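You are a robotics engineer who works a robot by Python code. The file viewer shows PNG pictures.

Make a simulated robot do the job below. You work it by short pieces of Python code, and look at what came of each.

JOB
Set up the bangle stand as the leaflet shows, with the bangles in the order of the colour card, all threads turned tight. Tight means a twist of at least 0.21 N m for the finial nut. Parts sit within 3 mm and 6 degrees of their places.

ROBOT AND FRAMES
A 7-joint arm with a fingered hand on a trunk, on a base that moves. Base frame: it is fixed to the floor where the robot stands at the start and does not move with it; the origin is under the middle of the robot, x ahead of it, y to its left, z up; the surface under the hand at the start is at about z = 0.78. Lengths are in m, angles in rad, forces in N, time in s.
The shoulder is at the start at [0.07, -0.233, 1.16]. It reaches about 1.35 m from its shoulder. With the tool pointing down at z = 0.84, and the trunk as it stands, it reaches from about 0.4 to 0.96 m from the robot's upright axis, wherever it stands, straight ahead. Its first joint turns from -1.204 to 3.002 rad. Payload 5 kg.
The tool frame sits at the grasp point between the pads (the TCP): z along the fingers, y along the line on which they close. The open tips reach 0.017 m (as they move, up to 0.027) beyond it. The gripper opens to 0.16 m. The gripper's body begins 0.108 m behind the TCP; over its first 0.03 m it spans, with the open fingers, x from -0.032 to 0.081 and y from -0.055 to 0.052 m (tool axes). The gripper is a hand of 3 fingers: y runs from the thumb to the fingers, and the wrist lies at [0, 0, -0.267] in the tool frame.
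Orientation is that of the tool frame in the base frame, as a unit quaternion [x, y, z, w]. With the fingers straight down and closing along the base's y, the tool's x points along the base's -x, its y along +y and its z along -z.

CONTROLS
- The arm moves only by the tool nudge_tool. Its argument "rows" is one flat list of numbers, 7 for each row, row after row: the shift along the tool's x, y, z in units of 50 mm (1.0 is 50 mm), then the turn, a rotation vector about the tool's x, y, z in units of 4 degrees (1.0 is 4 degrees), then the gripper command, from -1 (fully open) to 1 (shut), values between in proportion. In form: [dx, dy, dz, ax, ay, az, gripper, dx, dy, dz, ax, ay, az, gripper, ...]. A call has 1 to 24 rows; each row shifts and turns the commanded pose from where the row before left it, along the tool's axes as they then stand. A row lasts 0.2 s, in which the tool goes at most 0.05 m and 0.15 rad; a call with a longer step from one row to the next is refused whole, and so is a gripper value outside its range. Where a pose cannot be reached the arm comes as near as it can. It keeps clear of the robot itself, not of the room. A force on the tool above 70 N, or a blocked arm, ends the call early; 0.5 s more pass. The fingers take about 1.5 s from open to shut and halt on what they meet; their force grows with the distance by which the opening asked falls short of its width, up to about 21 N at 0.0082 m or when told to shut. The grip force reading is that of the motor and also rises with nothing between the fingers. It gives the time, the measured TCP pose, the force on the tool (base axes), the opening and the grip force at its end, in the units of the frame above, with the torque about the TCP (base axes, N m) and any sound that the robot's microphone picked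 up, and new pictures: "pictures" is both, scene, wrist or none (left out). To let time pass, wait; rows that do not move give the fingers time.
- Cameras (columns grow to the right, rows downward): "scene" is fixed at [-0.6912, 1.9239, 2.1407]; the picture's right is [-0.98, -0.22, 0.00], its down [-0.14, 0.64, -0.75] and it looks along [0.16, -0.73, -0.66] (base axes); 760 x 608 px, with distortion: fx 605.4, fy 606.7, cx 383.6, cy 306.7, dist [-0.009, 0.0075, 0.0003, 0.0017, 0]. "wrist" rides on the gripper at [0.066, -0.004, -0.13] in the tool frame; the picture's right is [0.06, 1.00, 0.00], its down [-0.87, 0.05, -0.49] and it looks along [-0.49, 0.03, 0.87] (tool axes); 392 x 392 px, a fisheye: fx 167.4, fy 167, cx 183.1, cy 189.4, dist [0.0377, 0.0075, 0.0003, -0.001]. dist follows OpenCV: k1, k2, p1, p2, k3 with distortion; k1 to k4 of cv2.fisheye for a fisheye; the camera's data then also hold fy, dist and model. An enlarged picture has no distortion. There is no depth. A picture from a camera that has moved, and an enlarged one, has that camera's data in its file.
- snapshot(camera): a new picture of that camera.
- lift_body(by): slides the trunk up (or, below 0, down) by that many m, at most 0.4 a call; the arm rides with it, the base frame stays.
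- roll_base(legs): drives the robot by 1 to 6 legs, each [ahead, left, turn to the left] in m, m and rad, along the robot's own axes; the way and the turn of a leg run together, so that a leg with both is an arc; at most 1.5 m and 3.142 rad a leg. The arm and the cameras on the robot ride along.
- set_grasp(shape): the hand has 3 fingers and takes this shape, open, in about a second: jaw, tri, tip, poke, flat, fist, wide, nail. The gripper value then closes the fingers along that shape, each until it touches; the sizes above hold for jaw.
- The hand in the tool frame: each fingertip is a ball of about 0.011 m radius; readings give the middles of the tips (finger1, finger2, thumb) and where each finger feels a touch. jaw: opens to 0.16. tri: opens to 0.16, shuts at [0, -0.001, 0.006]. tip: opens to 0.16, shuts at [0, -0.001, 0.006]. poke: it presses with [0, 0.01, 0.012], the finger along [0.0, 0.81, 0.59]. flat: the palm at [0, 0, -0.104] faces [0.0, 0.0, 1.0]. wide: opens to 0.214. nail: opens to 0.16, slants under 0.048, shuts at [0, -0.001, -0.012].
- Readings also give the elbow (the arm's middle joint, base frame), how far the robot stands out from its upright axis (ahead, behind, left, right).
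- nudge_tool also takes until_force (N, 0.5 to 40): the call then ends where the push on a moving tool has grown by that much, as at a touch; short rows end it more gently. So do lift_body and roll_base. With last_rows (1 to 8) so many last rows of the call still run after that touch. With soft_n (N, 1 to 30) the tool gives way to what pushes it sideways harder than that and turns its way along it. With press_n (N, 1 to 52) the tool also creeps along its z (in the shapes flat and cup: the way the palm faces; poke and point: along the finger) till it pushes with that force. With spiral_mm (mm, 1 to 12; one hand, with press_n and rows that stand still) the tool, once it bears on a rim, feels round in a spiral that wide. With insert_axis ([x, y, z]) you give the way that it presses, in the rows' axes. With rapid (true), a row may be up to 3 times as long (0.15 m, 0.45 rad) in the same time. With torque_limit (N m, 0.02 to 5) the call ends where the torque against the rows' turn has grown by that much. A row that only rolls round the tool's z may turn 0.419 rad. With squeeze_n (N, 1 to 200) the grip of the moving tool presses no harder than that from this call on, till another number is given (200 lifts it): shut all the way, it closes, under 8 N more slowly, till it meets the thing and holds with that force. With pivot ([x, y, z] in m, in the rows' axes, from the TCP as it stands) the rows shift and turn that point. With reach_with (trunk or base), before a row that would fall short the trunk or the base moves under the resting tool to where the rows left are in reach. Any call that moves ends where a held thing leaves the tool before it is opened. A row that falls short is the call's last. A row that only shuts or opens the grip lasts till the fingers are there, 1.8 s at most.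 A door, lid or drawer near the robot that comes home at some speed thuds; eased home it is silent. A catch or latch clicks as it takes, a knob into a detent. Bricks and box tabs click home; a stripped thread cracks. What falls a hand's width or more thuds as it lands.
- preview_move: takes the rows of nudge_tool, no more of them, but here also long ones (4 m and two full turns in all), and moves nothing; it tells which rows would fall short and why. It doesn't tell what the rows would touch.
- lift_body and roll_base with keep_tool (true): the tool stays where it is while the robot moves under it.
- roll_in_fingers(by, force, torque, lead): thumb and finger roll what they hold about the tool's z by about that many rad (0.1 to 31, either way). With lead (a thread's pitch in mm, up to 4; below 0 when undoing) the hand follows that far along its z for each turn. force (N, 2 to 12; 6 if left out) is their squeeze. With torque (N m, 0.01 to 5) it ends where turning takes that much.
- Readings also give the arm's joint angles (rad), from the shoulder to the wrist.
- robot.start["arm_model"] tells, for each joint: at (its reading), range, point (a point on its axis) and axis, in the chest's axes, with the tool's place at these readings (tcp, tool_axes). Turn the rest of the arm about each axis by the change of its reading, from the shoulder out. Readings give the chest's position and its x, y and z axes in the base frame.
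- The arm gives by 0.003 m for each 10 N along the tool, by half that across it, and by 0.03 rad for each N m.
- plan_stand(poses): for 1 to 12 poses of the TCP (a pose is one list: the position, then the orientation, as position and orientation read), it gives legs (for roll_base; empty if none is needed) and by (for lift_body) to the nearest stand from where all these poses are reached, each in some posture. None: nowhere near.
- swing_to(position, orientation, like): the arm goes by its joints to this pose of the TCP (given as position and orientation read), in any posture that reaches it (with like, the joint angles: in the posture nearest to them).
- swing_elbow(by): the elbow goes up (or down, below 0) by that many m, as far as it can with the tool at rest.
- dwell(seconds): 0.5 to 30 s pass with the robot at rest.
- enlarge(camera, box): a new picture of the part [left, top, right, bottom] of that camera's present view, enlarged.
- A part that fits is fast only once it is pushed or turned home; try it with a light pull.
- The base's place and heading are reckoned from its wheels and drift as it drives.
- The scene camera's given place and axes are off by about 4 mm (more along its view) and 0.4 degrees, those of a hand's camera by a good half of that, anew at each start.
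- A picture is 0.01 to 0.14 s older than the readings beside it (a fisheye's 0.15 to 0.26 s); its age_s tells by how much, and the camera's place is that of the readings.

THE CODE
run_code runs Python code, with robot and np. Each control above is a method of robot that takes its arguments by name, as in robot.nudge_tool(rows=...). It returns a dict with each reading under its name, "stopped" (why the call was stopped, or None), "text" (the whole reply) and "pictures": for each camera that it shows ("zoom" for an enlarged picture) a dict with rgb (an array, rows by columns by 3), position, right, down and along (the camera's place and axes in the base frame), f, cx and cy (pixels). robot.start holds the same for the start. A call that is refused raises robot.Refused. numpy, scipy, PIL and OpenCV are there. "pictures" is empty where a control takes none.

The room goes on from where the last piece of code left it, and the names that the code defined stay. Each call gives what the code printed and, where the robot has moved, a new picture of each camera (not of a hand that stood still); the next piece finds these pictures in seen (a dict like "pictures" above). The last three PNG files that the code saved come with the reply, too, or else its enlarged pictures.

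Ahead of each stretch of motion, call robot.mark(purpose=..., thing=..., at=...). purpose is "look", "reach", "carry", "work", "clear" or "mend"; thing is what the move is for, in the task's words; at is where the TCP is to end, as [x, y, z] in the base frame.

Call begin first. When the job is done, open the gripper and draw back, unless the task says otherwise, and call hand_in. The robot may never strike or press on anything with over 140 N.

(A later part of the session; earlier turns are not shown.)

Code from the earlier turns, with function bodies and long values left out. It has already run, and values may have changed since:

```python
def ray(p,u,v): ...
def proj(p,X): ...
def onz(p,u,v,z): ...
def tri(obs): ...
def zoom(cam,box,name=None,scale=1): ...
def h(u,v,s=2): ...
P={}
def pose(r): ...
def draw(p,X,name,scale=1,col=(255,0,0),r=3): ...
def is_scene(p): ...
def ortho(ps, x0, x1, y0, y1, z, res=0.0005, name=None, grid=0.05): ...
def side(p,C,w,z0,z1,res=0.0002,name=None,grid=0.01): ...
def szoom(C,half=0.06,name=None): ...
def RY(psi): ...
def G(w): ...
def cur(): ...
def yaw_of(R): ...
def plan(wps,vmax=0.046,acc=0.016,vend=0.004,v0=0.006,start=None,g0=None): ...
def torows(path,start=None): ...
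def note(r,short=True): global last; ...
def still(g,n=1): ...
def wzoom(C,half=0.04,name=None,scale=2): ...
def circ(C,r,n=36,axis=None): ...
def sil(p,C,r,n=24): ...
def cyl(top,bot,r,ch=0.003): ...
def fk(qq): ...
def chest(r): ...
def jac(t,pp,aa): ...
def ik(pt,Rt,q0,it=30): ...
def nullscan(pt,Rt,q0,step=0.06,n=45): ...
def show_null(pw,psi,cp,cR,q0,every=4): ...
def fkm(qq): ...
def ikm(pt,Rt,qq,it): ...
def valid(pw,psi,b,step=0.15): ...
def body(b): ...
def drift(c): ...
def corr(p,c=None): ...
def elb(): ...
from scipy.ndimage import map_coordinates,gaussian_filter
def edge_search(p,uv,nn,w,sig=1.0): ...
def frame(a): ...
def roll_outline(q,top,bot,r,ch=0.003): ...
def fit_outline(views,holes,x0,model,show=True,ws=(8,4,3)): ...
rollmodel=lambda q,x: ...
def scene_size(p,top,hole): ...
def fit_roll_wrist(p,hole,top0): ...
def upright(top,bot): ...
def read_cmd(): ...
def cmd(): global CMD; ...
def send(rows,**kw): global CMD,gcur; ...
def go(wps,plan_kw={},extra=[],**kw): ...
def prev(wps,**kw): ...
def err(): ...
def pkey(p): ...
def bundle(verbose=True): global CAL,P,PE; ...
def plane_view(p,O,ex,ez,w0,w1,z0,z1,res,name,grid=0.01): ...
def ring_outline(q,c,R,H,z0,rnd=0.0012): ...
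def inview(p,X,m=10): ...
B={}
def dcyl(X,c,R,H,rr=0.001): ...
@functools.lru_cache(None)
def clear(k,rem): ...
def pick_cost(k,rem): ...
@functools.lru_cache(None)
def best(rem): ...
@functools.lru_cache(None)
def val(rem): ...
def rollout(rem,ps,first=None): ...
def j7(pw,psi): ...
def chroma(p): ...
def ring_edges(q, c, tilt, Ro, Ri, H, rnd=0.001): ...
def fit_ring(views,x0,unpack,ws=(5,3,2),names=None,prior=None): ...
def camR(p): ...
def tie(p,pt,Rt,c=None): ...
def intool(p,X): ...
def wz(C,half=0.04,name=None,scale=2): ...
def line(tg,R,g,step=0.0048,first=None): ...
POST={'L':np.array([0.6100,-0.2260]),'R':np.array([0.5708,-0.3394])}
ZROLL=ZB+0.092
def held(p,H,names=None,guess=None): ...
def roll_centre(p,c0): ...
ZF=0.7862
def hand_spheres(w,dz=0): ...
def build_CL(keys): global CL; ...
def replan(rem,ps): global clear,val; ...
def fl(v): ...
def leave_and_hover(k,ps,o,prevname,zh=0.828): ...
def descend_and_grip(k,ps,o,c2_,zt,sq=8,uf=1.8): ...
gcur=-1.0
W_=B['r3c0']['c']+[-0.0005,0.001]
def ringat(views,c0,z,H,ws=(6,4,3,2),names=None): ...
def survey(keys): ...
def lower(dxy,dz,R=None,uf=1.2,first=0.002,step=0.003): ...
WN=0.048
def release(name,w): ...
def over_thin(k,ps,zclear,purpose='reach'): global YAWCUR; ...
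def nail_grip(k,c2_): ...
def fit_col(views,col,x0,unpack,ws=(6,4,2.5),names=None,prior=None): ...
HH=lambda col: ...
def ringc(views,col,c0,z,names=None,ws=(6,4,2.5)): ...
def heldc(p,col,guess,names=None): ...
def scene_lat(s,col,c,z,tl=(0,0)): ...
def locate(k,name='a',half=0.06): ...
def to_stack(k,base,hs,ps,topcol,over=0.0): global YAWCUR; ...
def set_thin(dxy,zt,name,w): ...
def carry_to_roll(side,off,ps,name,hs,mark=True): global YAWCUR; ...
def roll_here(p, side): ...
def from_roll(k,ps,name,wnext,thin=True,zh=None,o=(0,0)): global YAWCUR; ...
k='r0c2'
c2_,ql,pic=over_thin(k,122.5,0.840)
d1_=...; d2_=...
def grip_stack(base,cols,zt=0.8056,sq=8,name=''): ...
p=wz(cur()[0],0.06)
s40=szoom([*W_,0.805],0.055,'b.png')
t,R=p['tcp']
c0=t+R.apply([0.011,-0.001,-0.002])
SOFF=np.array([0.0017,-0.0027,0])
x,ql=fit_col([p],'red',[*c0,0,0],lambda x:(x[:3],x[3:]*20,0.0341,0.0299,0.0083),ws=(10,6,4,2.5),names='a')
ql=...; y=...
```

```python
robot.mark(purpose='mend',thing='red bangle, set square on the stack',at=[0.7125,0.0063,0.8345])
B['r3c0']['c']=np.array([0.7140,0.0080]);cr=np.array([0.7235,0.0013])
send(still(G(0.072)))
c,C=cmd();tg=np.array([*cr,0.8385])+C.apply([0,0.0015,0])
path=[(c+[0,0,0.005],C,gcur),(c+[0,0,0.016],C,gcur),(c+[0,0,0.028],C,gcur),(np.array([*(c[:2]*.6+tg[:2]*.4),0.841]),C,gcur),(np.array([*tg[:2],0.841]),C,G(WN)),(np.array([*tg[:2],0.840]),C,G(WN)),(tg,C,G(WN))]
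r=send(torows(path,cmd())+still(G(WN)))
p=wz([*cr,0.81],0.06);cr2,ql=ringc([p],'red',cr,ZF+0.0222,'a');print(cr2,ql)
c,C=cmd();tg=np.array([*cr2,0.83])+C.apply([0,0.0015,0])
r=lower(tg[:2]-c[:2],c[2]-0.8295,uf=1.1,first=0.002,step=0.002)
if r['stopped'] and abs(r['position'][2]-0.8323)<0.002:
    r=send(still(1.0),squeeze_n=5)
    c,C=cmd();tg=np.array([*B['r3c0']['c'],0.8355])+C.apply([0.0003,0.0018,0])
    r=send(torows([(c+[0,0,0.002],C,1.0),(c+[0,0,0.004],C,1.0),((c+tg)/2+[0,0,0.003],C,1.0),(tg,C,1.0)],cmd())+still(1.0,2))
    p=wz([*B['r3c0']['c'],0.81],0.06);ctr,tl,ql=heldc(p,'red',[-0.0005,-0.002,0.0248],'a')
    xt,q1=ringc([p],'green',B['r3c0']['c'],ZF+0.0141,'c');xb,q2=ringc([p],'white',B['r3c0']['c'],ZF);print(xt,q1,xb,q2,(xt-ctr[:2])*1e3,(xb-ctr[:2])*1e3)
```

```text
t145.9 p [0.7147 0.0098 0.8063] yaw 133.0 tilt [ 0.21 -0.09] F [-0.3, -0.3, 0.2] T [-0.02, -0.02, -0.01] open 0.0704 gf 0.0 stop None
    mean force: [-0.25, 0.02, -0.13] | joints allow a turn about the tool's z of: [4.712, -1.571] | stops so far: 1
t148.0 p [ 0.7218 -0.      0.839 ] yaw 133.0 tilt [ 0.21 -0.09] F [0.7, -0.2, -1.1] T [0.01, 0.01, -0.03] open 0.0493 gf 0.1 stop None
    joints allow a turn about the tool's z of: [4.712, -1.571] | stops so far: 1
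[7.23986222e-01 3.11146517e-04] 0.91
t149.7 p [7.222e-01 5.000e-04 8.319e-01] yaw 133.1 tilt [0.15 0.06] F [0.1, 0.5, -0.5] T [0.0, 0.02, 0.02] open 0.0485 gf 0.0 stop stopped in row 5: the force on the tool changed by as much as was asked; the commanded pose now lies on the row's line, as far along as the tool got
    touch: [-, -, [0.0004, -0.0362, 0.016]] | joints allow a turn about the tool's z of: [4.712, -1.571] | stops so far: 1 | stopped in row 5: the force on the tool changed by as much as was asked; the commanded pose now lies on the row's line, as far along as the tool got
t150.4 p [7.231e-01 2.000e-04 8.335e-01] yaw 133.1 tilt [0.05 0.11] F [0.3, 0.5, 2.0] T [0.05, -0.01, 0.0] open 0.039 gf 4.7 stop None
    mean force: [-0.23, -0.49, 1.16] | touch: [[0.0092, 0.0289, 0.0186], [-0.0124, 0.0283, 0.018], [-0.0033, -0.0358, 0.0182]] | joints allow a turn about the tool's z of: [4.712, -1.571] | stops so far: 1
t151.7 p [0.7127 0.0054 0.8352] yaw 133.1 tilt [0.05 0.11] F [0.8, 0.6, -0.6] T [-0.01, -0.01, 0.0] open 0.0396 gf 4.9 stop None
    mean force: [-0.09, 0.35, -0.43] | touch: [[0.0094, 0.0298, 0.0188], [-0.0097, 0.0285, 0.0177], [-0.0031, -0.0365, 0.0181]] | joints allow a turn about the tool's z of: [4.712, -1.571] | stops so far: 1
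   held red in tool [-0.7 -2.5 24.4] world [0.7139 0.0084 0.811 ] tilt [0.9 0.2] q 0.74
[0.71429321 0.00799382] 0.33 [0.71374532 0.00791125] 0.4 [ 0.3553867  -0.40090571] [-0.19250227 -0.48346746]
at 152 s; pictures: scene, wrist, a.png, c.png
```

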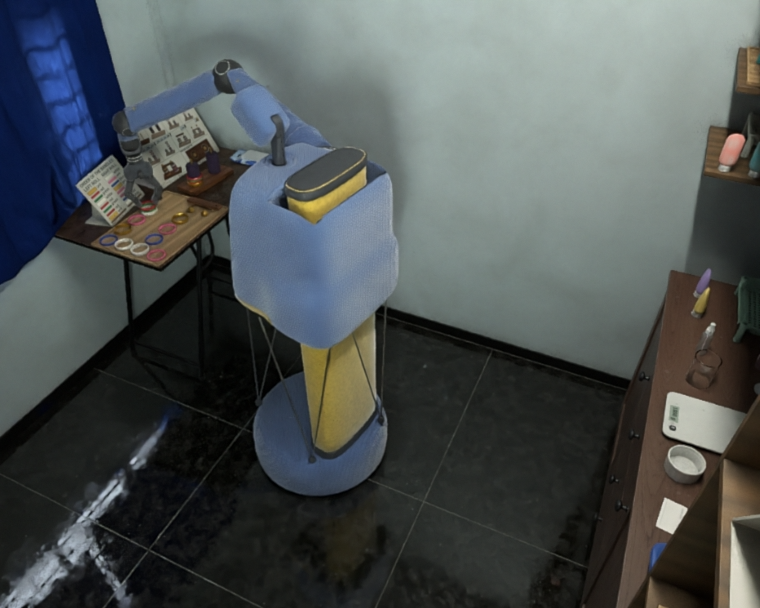

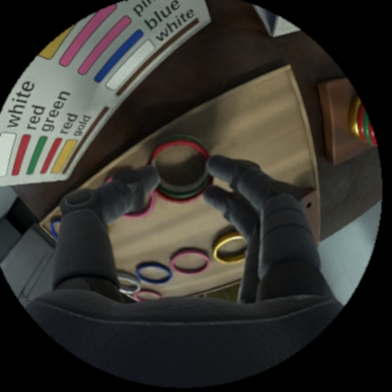

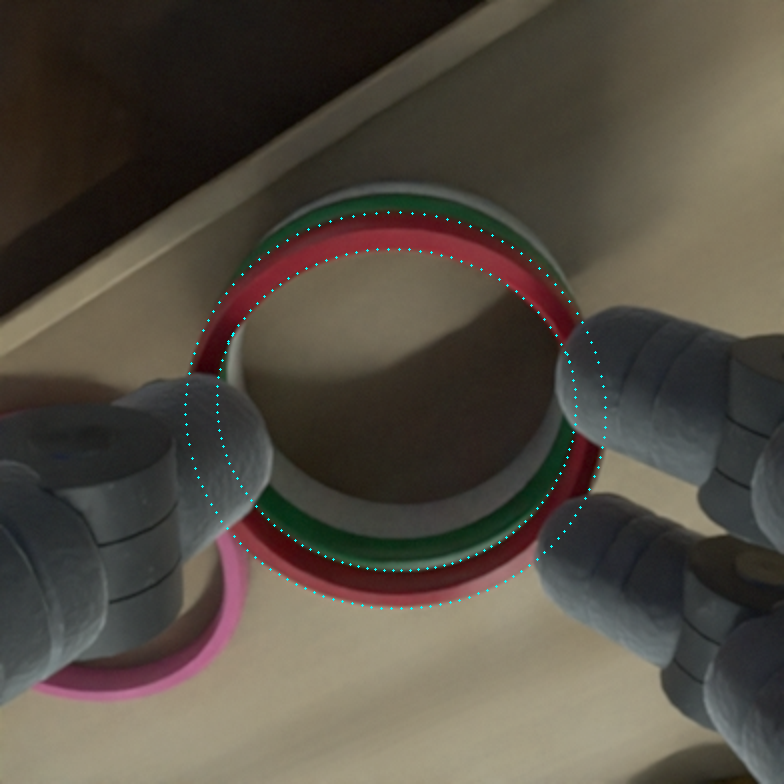

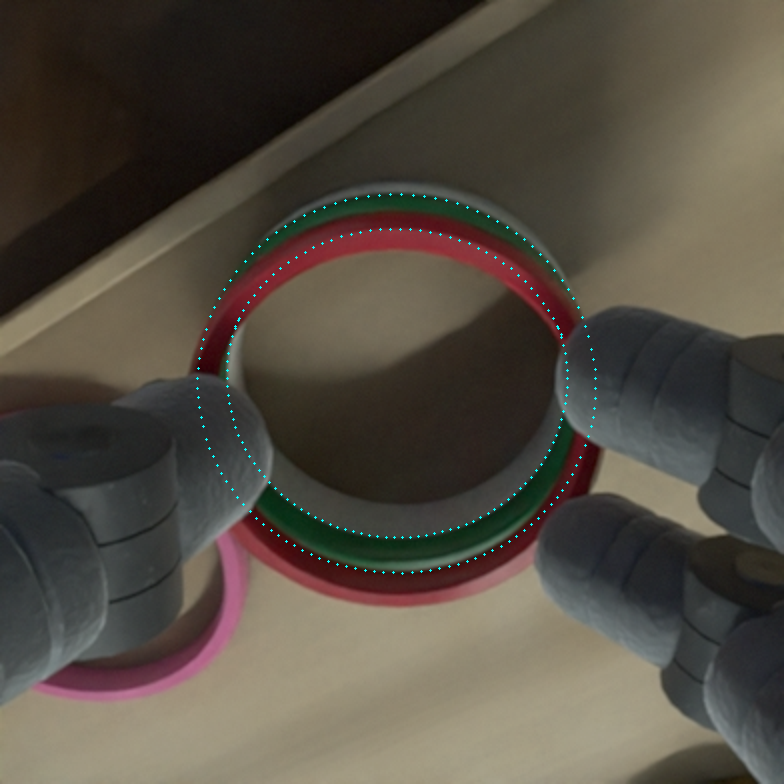

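```python
send(still(G(0.072)))
def grip_stack(base,cols,zt=0.8056,sq=8,name='',tol=0.0025):
    p=wz([*B[base]['c'],0.805],0.06);z=ZF;cs=[]
    for i,col in enumerate(cols):
        y,ql=ringc([p],col,B[base]['c'],z,'a' if i==len(cols)-1 else None,ws=(10,6,4,2.5) if i==len(cols)-1 else (6,4,2.5));z+=HH(col)-0.0001;cs.append((y,ql));print('   ',col,y.round(4),ql)
    if np.linalg.norm(cs[-1][0]-cs[0][0])>tol: print('STACK SKEW');return None
    ctr=np.average([c for c,q in cs],axis=0,weights=[q**2 for c,q in cs]);B[base]['c']=ctr
    c,C=cmd();e=p['tcp'][0]-c;tg=np.array([*ctr,zt])+C.apply([0,-0.0005,0])-0.5*np.array([e[0],e[1],0])
    robot.mark(purpose='reach',thing=name,at=fl(tg))
    r=lower(tg[:2]-c[:2],c[2]-zt,uf=1.8,first=0.004,step=0.0048)
    if r['position'][2]>zt+0.002: print('STOPPED HIGH');return None
    return send(still(1.0),squeeze_n=sq)
r=grip_stack('r3c0',['white','green','red'],name='white, green and red bangles')
if r:
    p=wz(cur()[0],0.06);ctr,tl,ql=heldc(p,'red',[0.0005,0.0018,-0.002],'c')
s40=szoom([*W_,0.805],0.055,'b.png')
```

```text
t152.7 p [0.7127 0.0052 0.8353] yaw 133.1 tilt [0.05 0.11] F [-0.4, 0.5, -0.4] T [-0.01, 0.01, 0.04] open 0.0709 gf 0.0 stop None
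    mean force: [-0.12, 0.13, -0.12] | joints allow a turn about the tool's z of: [4.712, -1.571] | stops so far: 1
    white [0.7137 0.0072] 0.46
    green [0.7141 0.0075] 0.4
    red [0.7133 0.0076] 0.97
t154.5 p [0.7142 0.0072 0.8053] yaw 133.1 tilt [0.05 0.11] F [-0.7, -0.7, 0.4] T [-0.01, 0.0, 0.01] open 0.071 gf 0.0 stop None
    joints allow a turn about the tool's z of: [4.712, -1.571] | stops so far: 1
t155.8 p [0.7141 0.0072 0.8054] yaw 133.1 tilt [0.05 0.11] F [-0.7, -0.2, -0.8] T [0.02, 0.04, -0.01] open 0.0605 gf 7.9 stop None
    mean force: [0.24, 0.01, -0.03] | touch: [[0.0112, 0.0323, 0.0064], [-0.0126, 0.0334, 0.0049], [-0.0012, -0.0326, 0.0057]] | joints allow a turn about the tool's z of: [4.712, -1.571] | stops so far: 1
   held red in tool [-0.7  1.6 -3.3] world [0.7116 0.0067 0.8089] tilt [ 0.1 -0.1] q 0.97
at 156 s; pictures: scene, wrist, a.png, c.png, b.png
```

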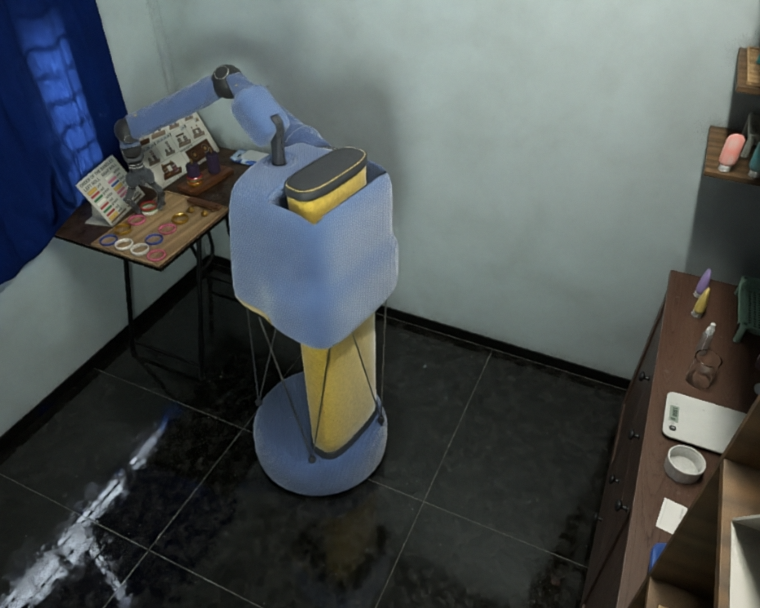

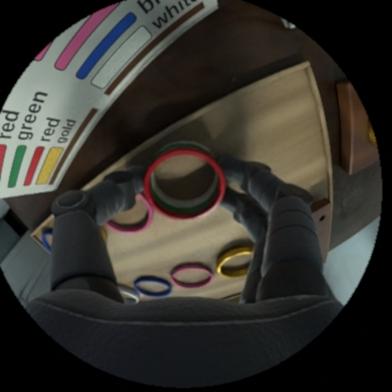

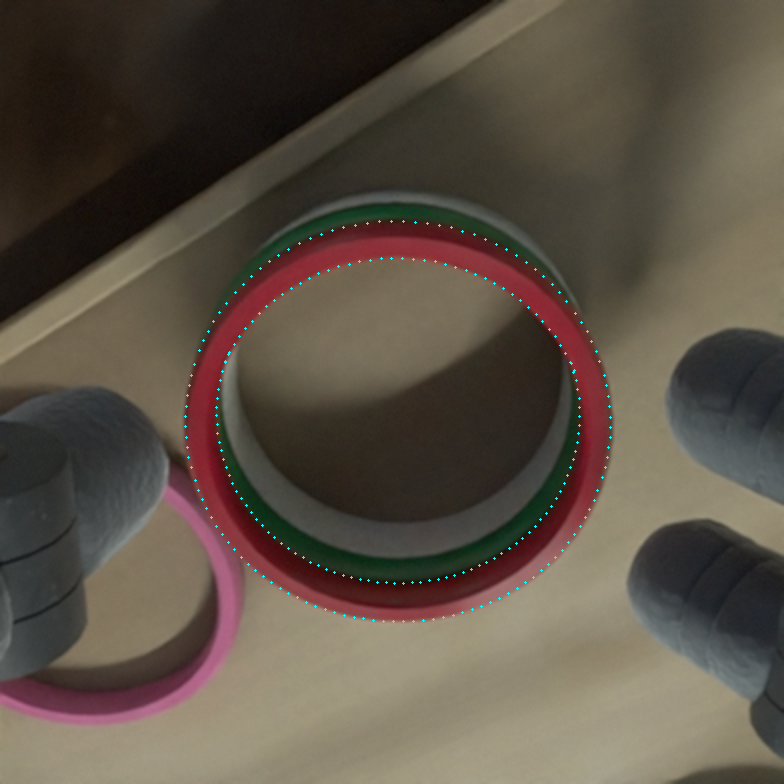

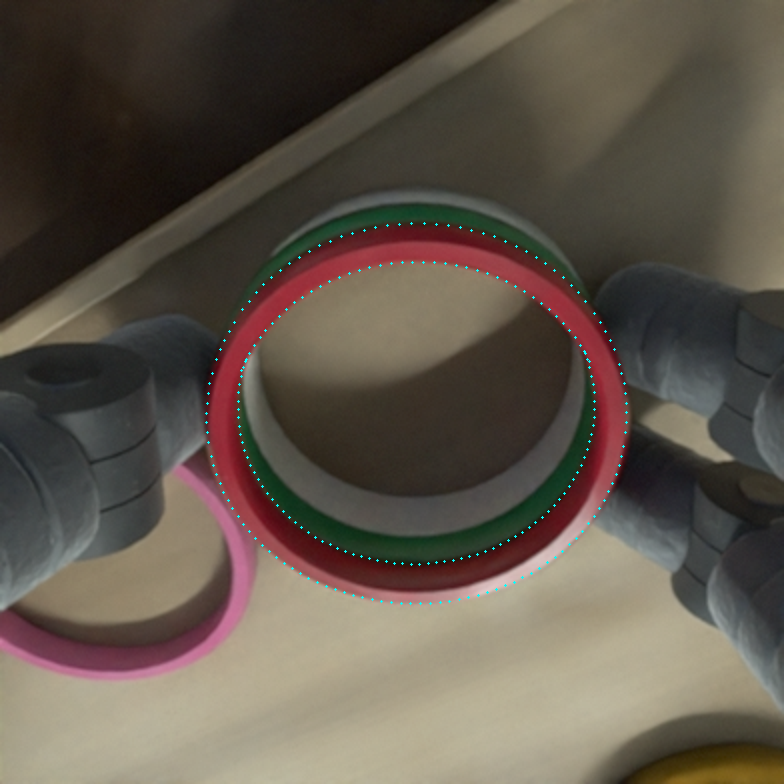

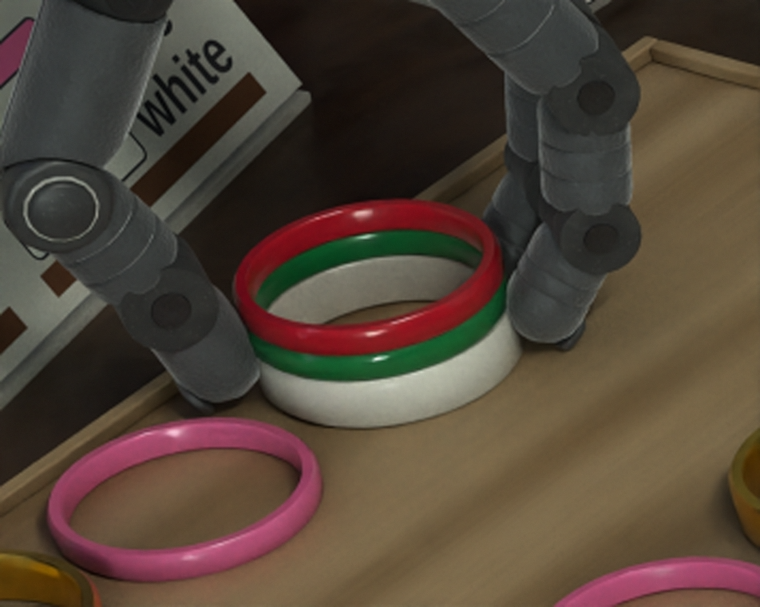

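```python
POST['L']=np.array([0.6110,-0.2268])
r=carry_to_roll('L',[-0.0003,0.0017,0.0193],115,'white, green and red bangles onto the left roll',0.0382)
def look_roll(side,col,guess):
    p=wz([*POST[side],ZROLL+0.01],0.055);ctr,tl,ql=heldc(p,col,guess,'a')
    y=roll_here(p,side)
    # the post's flat tip
    q=corr(p);im=gaussian_filter(p['rgb'].astype(float)@np.array([.5,.5,-1.]),0.7)
    def tipres(c):
        t=np.linspace(0,2*np.pi,32,endpoint=False);E=np.c_[np.cos(t),np.sin(t),0*t]
        d=np.array([*c,0.9203])-q['position'];far=(E[:,:2]@d[:2])>-0.2*np.linalg.norm(d[:2])
        o=0
        for r_,z,sg in ((0.0034,0.9195,1),(0.0046,0.9185,-1)):
            uv=proj(q,np.array([*c,z])+E[far]*r_);o+=sg*map_coordinates(im,[uv[:,1],uv[:,0]],order=1).mean()
        return -o
    gs=[y+np.array([a,b]) for a in np.arange(-.003,.0031,.0002) for b in np.arange(-.003,.0031,.0002)];tp=min(gs,key=tipres)
    print('   roll',y.round(4),'tip',tp.round(4),'minus ring',((y-ctr[:2])*1e3).round(1),((tp-ctr[:2])*1e3).round(1))
    draw(q,np.vstack([circ([*y,ZROLL],0.023),circ([*tp,0.9203],0.003,12)]),'c.png',2,r=1)
    return y-ctr[:2],tp-ctr[:2],p
d1_,d2_,p=look_roll('L','red',[-0.0005,0.0017,-0.003])
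s41=szoom([*POST['L'],ZROLL-0.02],0.08,'b.png')
```

```text
t158.9 p [ 0.6118 -0.2281  0.923 ] yaw 114.8 tilt [ 0.1  -0.06] F [-1.1, -0.2, 0.1] T [0.0, -0.02, -0.01] open 0.0605 gf 7.7 stop None
    mean force: [0.14, -0.09, -0.03] | touch: [[0.0115, 0.0317, 0.006], [-0.0119, 0.0325, 0.0048], [-0.001, -0.0321, 0.0052]] | joints allow a turn about the tool's z of: [4.712, -1.396] | stops so far: 1
   elbow [0.1806, -0.227, 1.3768] wall 0.270 j [2.072, 0.527, -2.269, 1.351, -1.244, 0.503, -1.649] trunk [-0.549, 0.391]
   held red in tool [-0.6  1.7 -3.6] world [ 0.6104 -0.2276  0.9266] tilt [-0.2  0.2] q 0.97
   roll [ 0.6119 -0.2289] tip [ 0.6105 -0.2279] minus ring [ 1.5 -1.3] [ 0.1 -0.3]
at 159 s; pictures: scene, wrist, a.png, c.png, b.png
```

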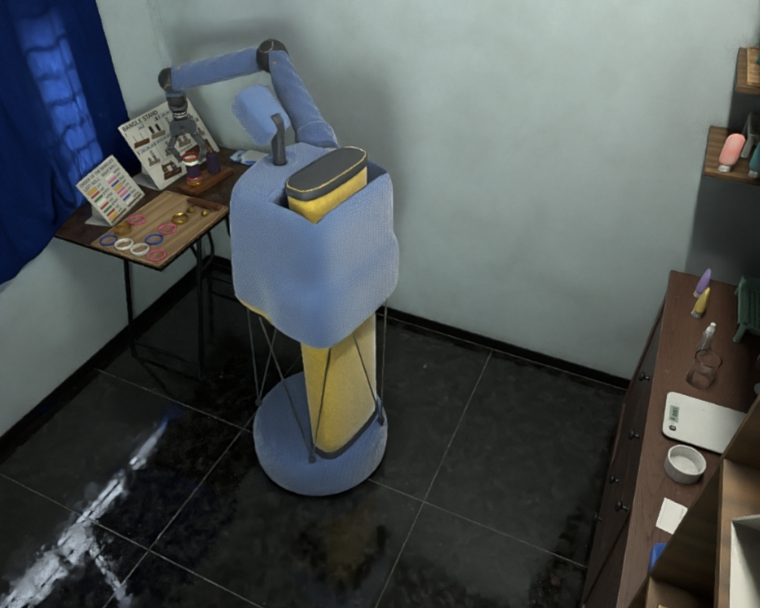

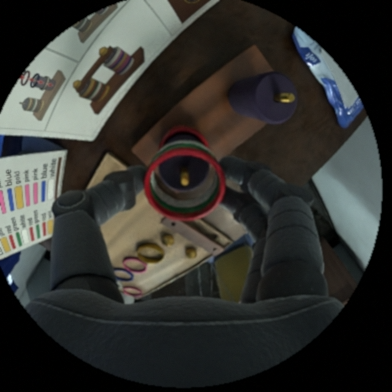

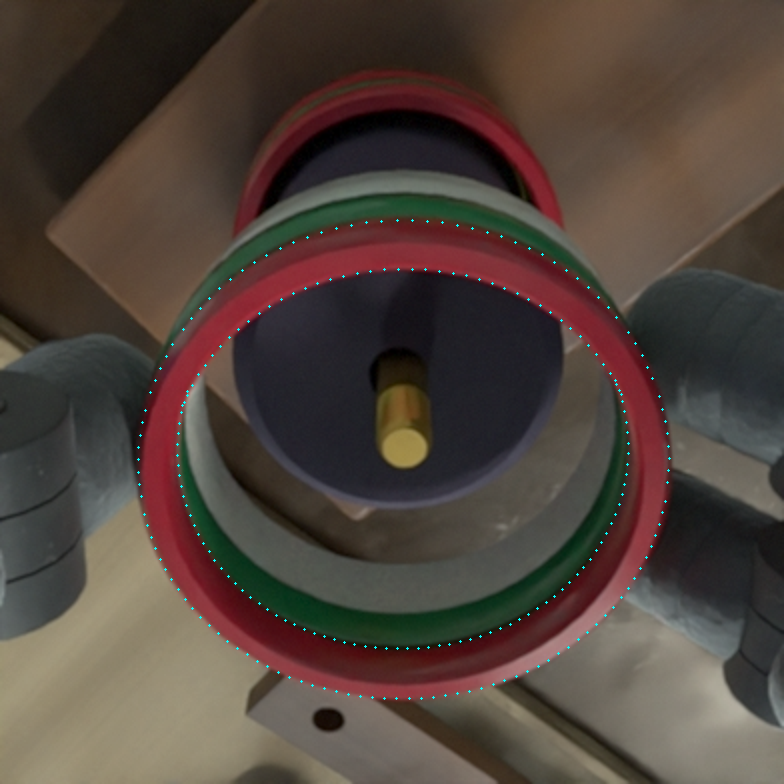

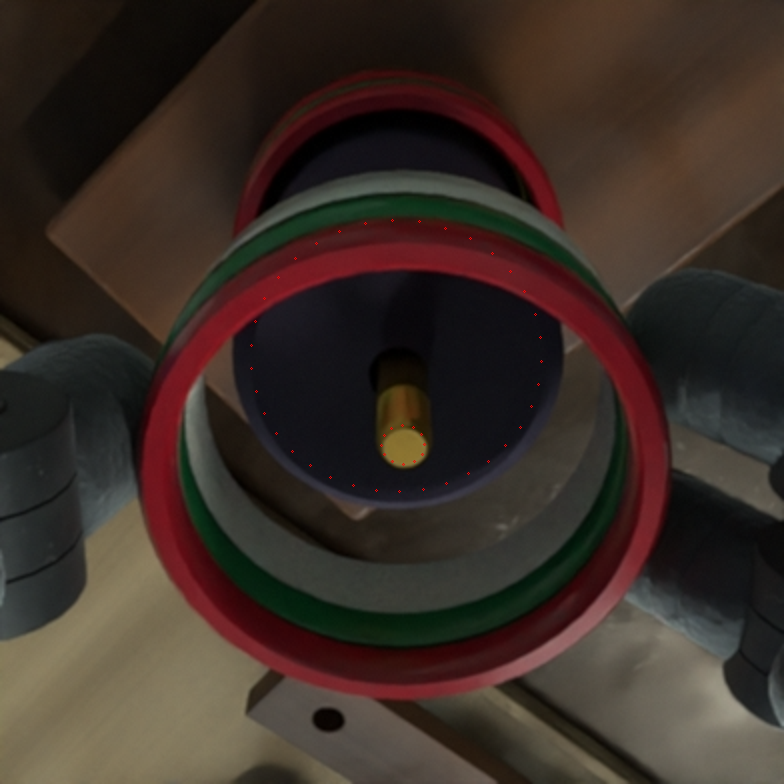

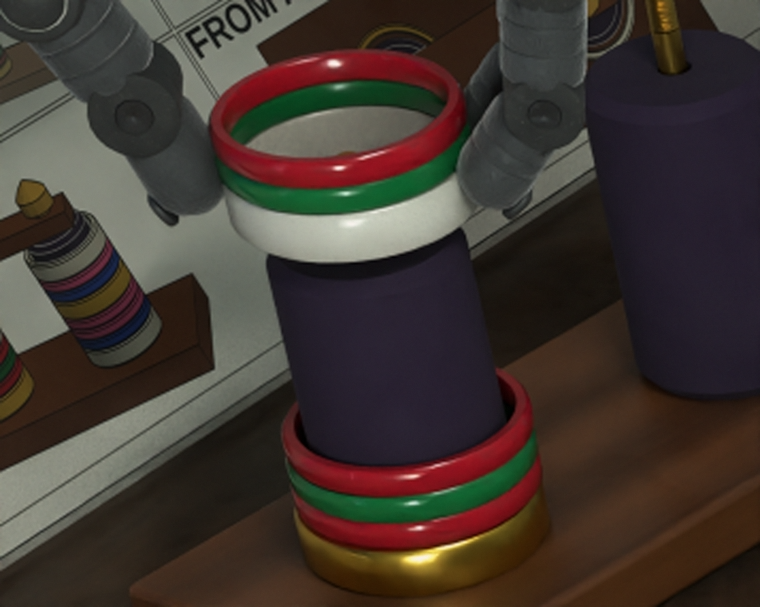

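```python
import inspect
print(cur(), cmd())
```

```text
(array([ 0.6118, -0.2281,  0.923 ]), Rotation.from_matrix(array([[ 0.41963561, -0.90769109,  0.00168403],
                            [-0.90769109, -0.4196376 , -0.00107674],
                            [ 0.00168403, -0.00107674, -0.999998  ]]))) (array([ 0.61266751, -0.22635344,  0.9226    ]), Rotation.from_matrix(array([[ 4.22618262e-01, -9.06307787e-01,  4.85945746e-20],
                            [-9.06307787e-01, -4.22618262e-01, -7.89574767e-21],
                            [ 2.76929322e-20, -4.07047542e-20, -1.00000000e+00]])))
at 159 s; pictures: none, as the robot has not moved
```

```python
robot.mark(purpose='carry',thing='white, green and red bangles onto the left roll',at=[0.6125,-0.2285,0.86])
r=lower([0.0007,-0.0007],cmd()[0][2]-0.857,uf=1.6,first=0.003,step=0.0048)
p=szoom([*POST['L'],0.86],0.07,'s')
```

```text
t162.7 p [ 0.6138 -0.2271  0.8589] yaw 114.8 tilt [ 0.1  -0.06] F [0.7, 0.3, 0.7] T [-0.01, -0.01, 0.01] open 0.06 gf 7.7 stop stopped in row 15: the force on the tool changed by as much as was asked; the commanded pose now lies on the row's line, as far along as the tool got
    touch: [[0.0117, 0.0323, 0.0065], [-0.0119, 0.0322, 0.0056], [-0.0013, -0.0322, 0.0056]] | joints allow a turn about the tool's z of: [4.712, -1.396] | stops so far: 1 | stopped in row 15: the force on the tool changed by as much as was asked; the commanded pose now lies on the row's line, as far along as the tool got
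Traceback (most recent call last):
  File "code94", line 3, in <module>
    p=szoom([*POST['L'],0.86],0.07,'s')
  File "code12", line 19, in szoom
    return zoom('scene',[uv[0]-k*1.25,uv[1]-k,uv[0]+k*1.25,uv[1]+k],name)
  File "code4", line 38, in zoom
    im.save(name)
    ~~~~~~~^^^^^^
ValueError: unknown file extension:
at 163 s; pictures: scene, wrist, 421_zoom.png
```

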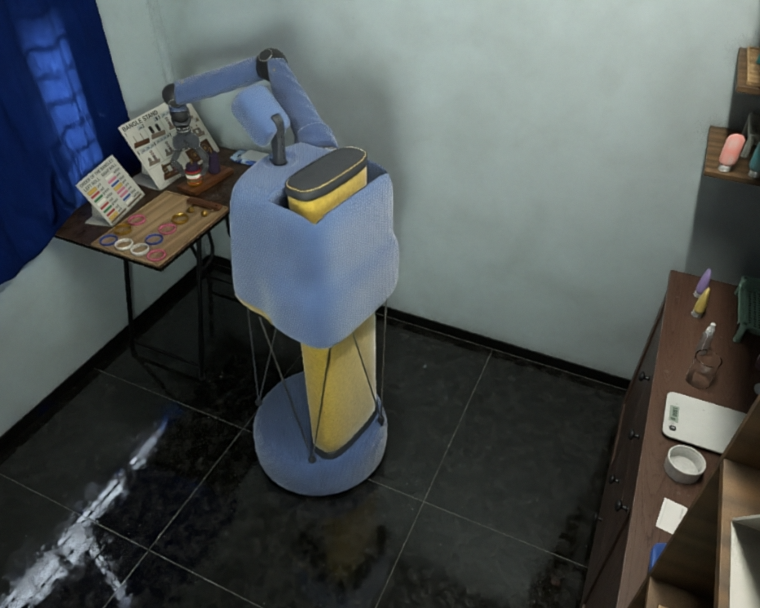

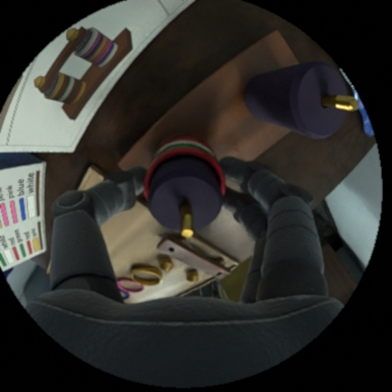

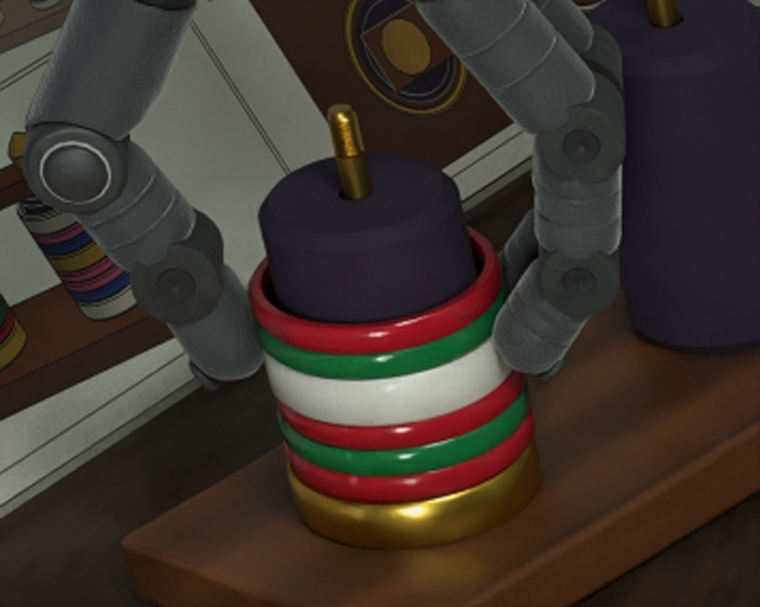

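```python
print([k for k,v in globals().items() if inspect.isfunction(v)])
REM=['r1c0','r1c1','r1c2','r1c3','r2c3','r0c3','r3c1','r3c2','r3c3']
for k in REM: print(k,B[k])
def clr(k,ps,w=0.072,others=None):
    Rg=RY(ps);c=np.array([*B[k]['c'],0]);pts=[c+Rg.apply(v) for v in ([0.015,w/2+0.0097,0],[-0.015,w/2+0.0097,0],[0,-w/2-0.0125,0])]
    o=[]
    for j in (others or REM):
        if j!=k: o+=[(min(np.linalg.norm(q[:2]-B[j]['c']) for q in pts)-0.0341-0.011,j)]
    for n in ('nut_near','nut_far'): o+=[(min(np.linalg.norm(q[:2]-np.array(P[n])[:2]) for q in pts)-0.0135-0.011,n)]
    return min(o)
for ps in range(60,135,5): print(ps,clr('r1c0',ps))
```

```text
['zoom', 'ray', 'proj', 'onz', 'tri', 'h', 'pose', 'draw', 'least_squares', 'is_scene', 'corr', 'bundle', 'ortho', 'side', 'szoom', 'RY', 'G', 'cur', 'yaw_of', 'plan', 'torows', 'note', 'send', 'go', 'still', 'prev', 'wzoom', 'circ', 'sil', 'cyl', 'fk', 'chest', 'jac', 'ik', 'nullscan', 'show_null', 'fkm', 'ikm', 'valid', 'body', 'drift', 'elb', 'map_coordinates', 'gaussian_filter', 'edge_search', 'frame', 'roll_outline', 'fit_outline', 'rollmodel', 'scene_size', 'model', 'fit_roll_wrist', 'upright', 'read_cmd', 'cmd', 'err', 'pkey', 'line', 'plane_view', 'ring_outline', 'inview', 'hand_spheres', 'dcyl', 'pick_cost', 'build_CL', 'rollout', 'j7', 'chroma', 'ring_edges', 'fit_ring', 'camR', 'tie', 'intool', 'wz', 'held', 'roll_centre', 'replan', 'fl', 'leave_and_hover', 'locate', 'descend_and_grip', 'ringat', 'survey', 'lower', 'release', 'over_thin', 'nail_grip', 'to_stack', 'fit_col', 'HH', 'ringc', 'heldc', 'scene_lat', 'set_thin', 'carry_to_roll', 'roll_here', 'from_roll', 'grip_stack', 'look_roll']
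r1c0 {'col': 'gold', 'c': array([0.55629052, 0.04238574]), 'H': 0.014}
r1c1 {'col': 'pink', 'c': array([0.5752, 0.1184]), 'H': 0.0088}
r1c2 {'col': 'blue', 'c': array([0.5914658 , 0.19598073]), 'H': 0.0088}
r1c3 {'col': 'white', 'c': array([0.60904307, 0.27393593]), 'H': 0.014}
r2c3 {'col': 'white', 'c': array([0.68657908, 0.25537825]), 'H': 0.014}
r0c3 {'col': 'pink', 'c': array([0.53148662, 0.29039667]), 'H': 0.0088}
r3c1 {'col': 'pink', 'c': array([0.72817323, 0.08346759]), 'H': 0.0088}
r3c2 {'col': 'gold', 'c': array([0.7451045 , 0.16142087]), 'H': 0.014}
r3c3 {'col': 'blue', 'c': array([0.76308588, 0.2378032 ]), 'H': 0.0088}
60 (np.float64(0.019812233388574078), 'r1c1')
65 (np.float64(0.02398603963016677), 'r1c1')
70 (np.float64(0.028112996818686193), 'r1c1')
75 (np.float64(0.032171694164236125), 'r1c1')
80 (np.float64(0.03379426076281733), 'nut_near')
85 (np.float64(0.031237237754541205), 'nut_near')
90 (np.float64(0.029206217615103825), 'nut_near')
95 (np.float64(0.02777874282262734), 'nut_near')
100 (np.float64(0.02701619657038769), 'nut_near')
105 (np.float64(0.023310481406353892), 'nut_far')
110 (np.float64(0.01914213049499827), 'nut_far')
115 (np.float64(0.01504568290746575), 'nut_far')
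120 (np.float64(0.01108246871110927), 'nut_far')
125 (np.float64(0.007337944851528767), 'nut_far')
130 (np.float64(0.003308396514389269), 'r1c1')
at 163 s; pictures: none, as the robot has not moved
```

```python
x,ql,p=from_roll('r1c0',108,'white, green and red bangles',0.072,thin=False,o=(0,-0.0005))
p=szoom([*POST['L'],0.86],0.07,'s.png')
```

```text
t163.8 p [ 0.6138 -0.227   0.8589] yaw 114.8 tilt [ 0.1  -0.06] F [0.4, 0.0, 0.1] T [-0.02, 0.0, -0.01] open 0.0709 gf 0.2 stop None
    mean force: [0.26, -0.21, 0.35] | joints allow a turn about the tool's z of: [4.712, -1.396] | stops so far: 1
t166.8 p [0.5554 0.0438 0.8296] yaw 108.0 tilt [0. 0.] F [1.0, -0.5, -0.9] T [0.0, -0.02, 0.04] open 0.0716 gf 0.0 stop None
    mean force: [0.1, -0.11, 0.02] | joints allow a turn about the tool's z of: [4.014, -2.094] | stops so far: 1
   elbow [0.2348, -0.2025, 1.3366] wall 0.305 j [1.953, 0.452, -2.065, 1.806, -1.185, 0.255, -0.963] trunk [-0.549, 0.391]
   found r1c0 [556.3  41.3] 0.79 shift [-0.  -1.1] tcp-cmd [-1.6  0.5  1.5]
at 167 s; pictures: scene, wrist, a.png, s.png
```

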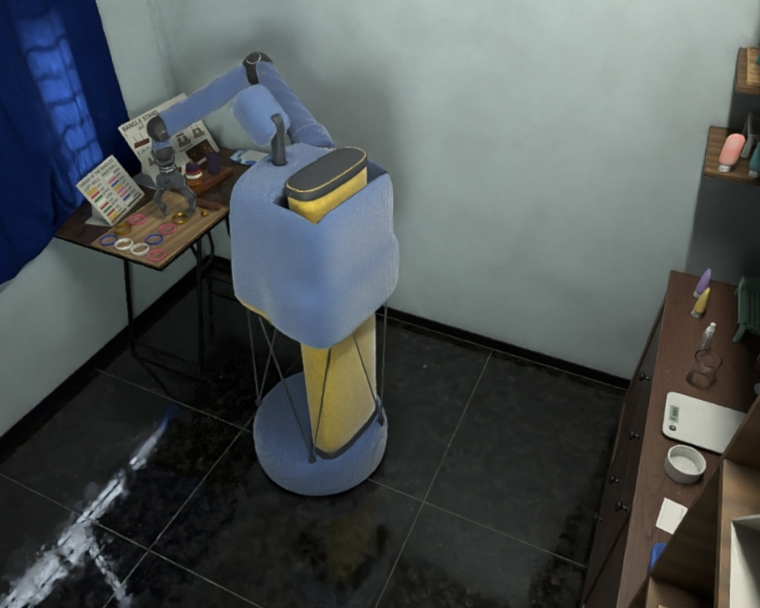

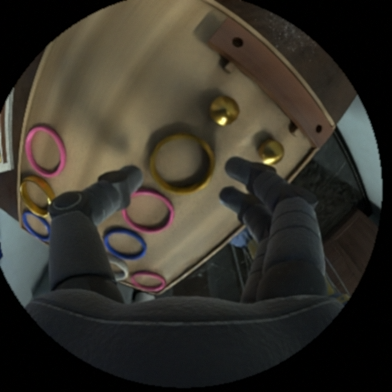

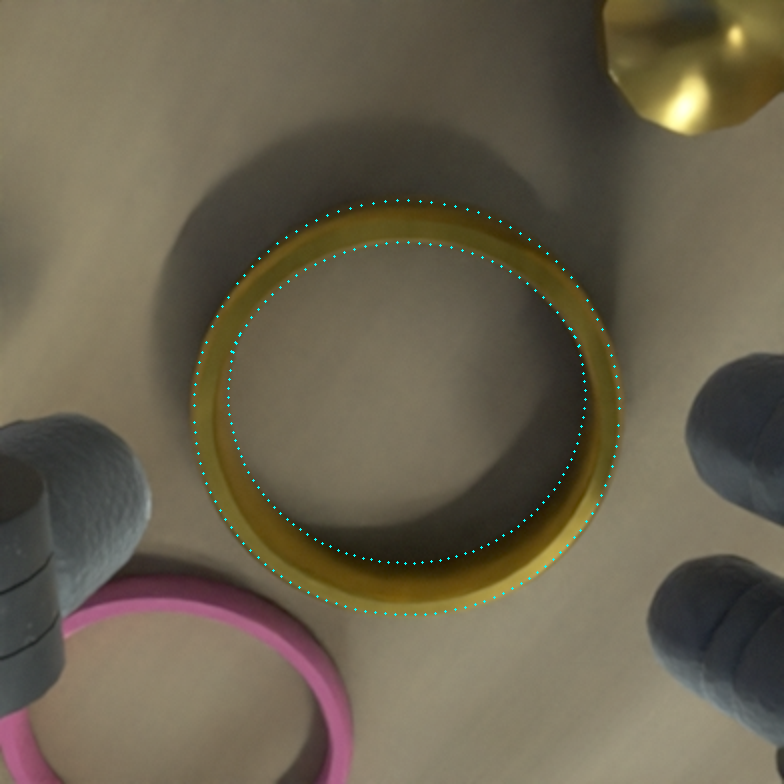

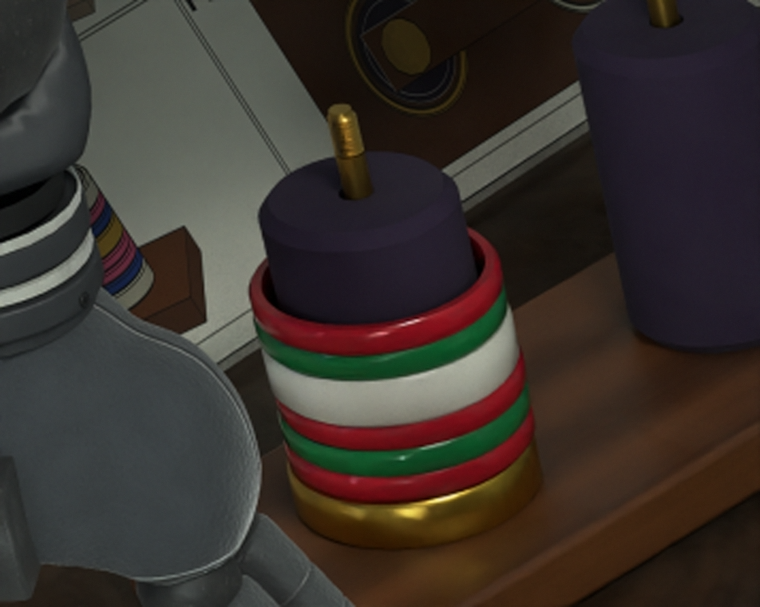

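```python
VN={}
VN['far1']=wz([*P['nut_far'][:2],0.80],0.03,'n1.png');VN['near1']=wz([*P['nut_near'][:2],0.80],0.03,'n2.png')
VN['barf1']=wz([*P['barhole_far'][:2],0.81],0.05);VN['barn1']=wz([*P['barhole_near'][:2],0.81],0.05);VN['bar1']=wz([0.5,-0.074,0.81],0.11,'n3.png')
r=descend_and_grip('r1c0',108,(0,-0.0005),x,0.8056)
```

```text
t168.4 p [0.557  0.0406 0.8056] yaw 108.0 tilt [-0.16 -0.03] F [1.0, -0.4, 0.2] T [-0.02, -0.02, -0.04] open 0.0716 gf 0.1 stop None
    joints allow a turn about the tool's z of: [4.014, -2.094] | stops so far: 1
t169.6 p [0.5571 0.0408 0.8057] yaw 108.0 tilt [0. 0.] F [0.6, 0.5, 0.5] T [-0.02, -0.01, 0.0] open 0.0605 gf 8.0 stop None
    mean force: [0.12, 0.25, 0.53] | touch: [[0.0127, 0.0334, 0.0062], [-0.013, 0.033, 0.0061], [-0.0006, -0.0314, 0.0063]] | joints allow a turn about the tool's z of: [4.014, -2.094] | stops so far: 1
at 170 s; pictures: scene, wrist, n1.png, n2.png, n3.png
```

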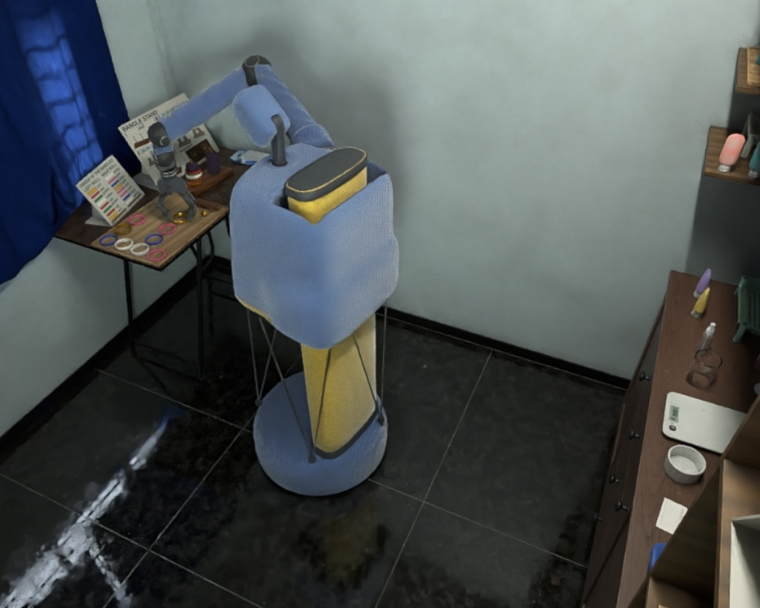

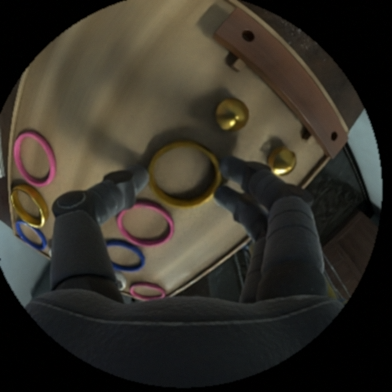

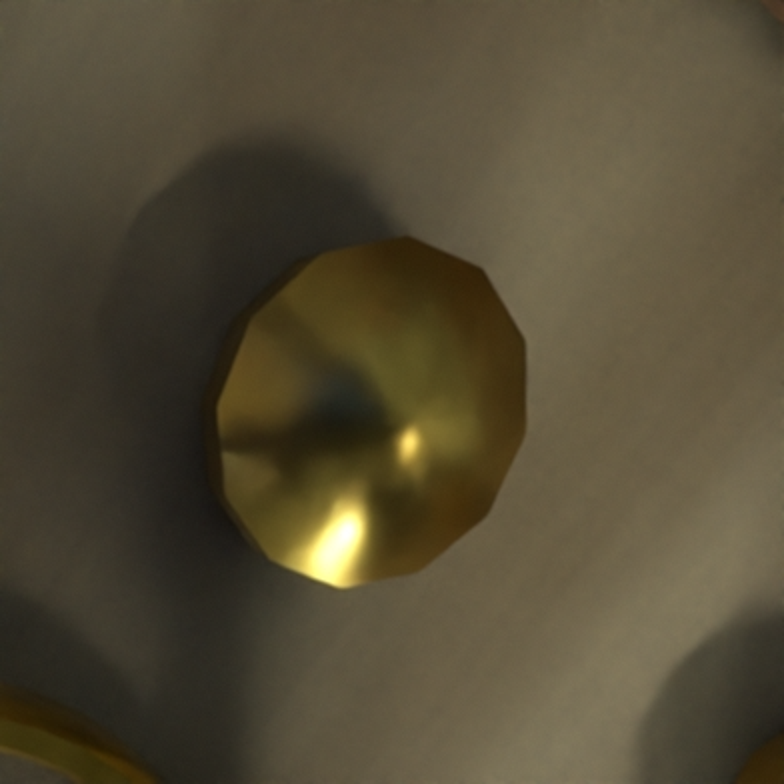

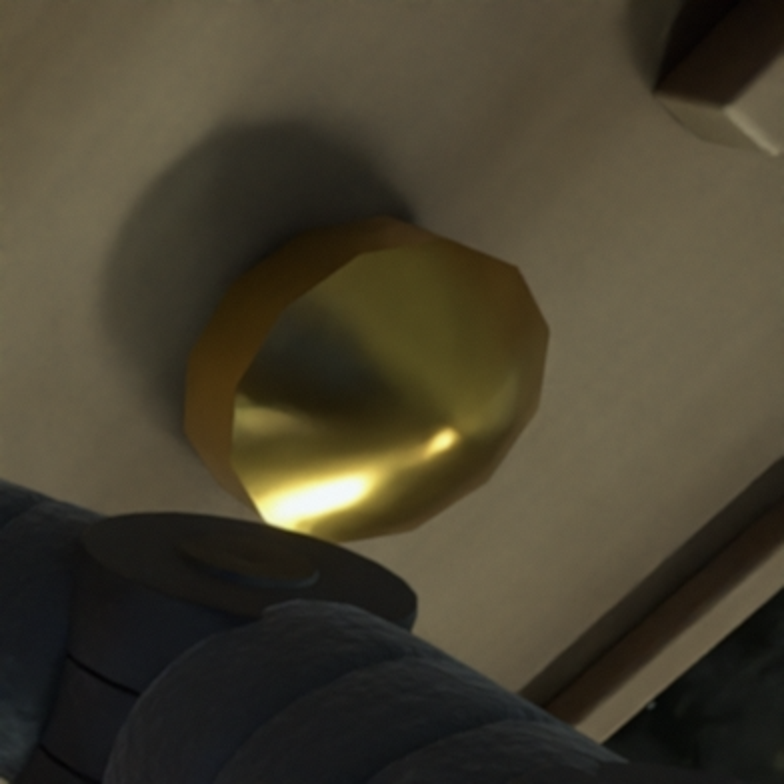

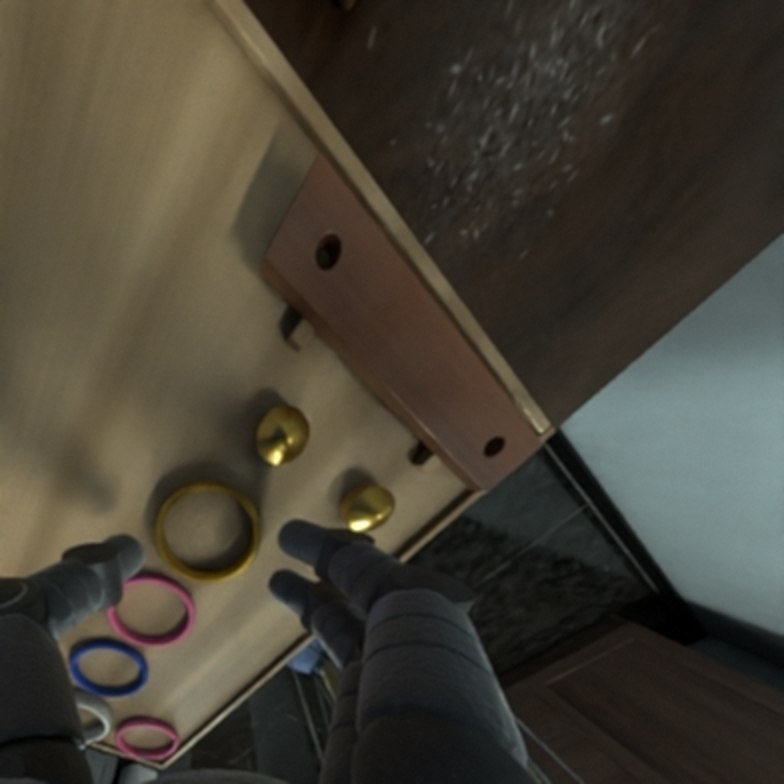

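```python
VN['far2']=wz([*P['nut_far'][:2],0.80],0.03);VN['near2']=wz([*P['nut_near'][:2],0.80],0.03)
VN['barf2']=wz([*P['barhole_far'][:2],0.81],0.05);VN['barn2']=wz([*P['barhole_near'][:2],0.81],0.05);VN['bar2']=wz([0.5,-0.074,0.81],0.11)
off=np.array([0,0.0017,0.0193])
r=carry_to_roll('L',off,112,'gold bangle onto the left roll',0.0684)
d1,d2,p=look_roll('L','gold',off)
```

```text
t172.9 p [ 0.6142 -0.2264  0.9231] yaw 111.8 tilt [ 0.03 -0.16] F [-0.3, 0.2, 0.0] T [0.01, -0.03, 0.02] open 0.0603 gf 8.4 stop None
    mean force: [-0.14, 0.0, -0.67] | touch: [[0.0134, 0.0317, 0.0072], [-0.0133, 0.0317, 0.0066], [0.0001, -0.0333, 0.0065]] | joints allow a turn about the tool's z of: [4.712, -1.396] | stops so far: 1
   elbow [0.1798, -0.2281, 1.3739] wall 0.269 j [2.061, 0.532, -2.243, 1.347, -1.265, 0.489, -1.602] trunk [-0.549, 0.391]
   held gold in tool [ 0.7  1.7 18.7] world [ 0.6116 -0.2272  0.9044] tilt [0.2 0.7] q 0.69
   roll [ 0.6118 -0.2282] tip [ 0.6106 -0.2274] minus ring [ 0.2 -1. ] [-1.  -0.2]
at 173 s; pictures: scene, wrist, a.png, c.png
```

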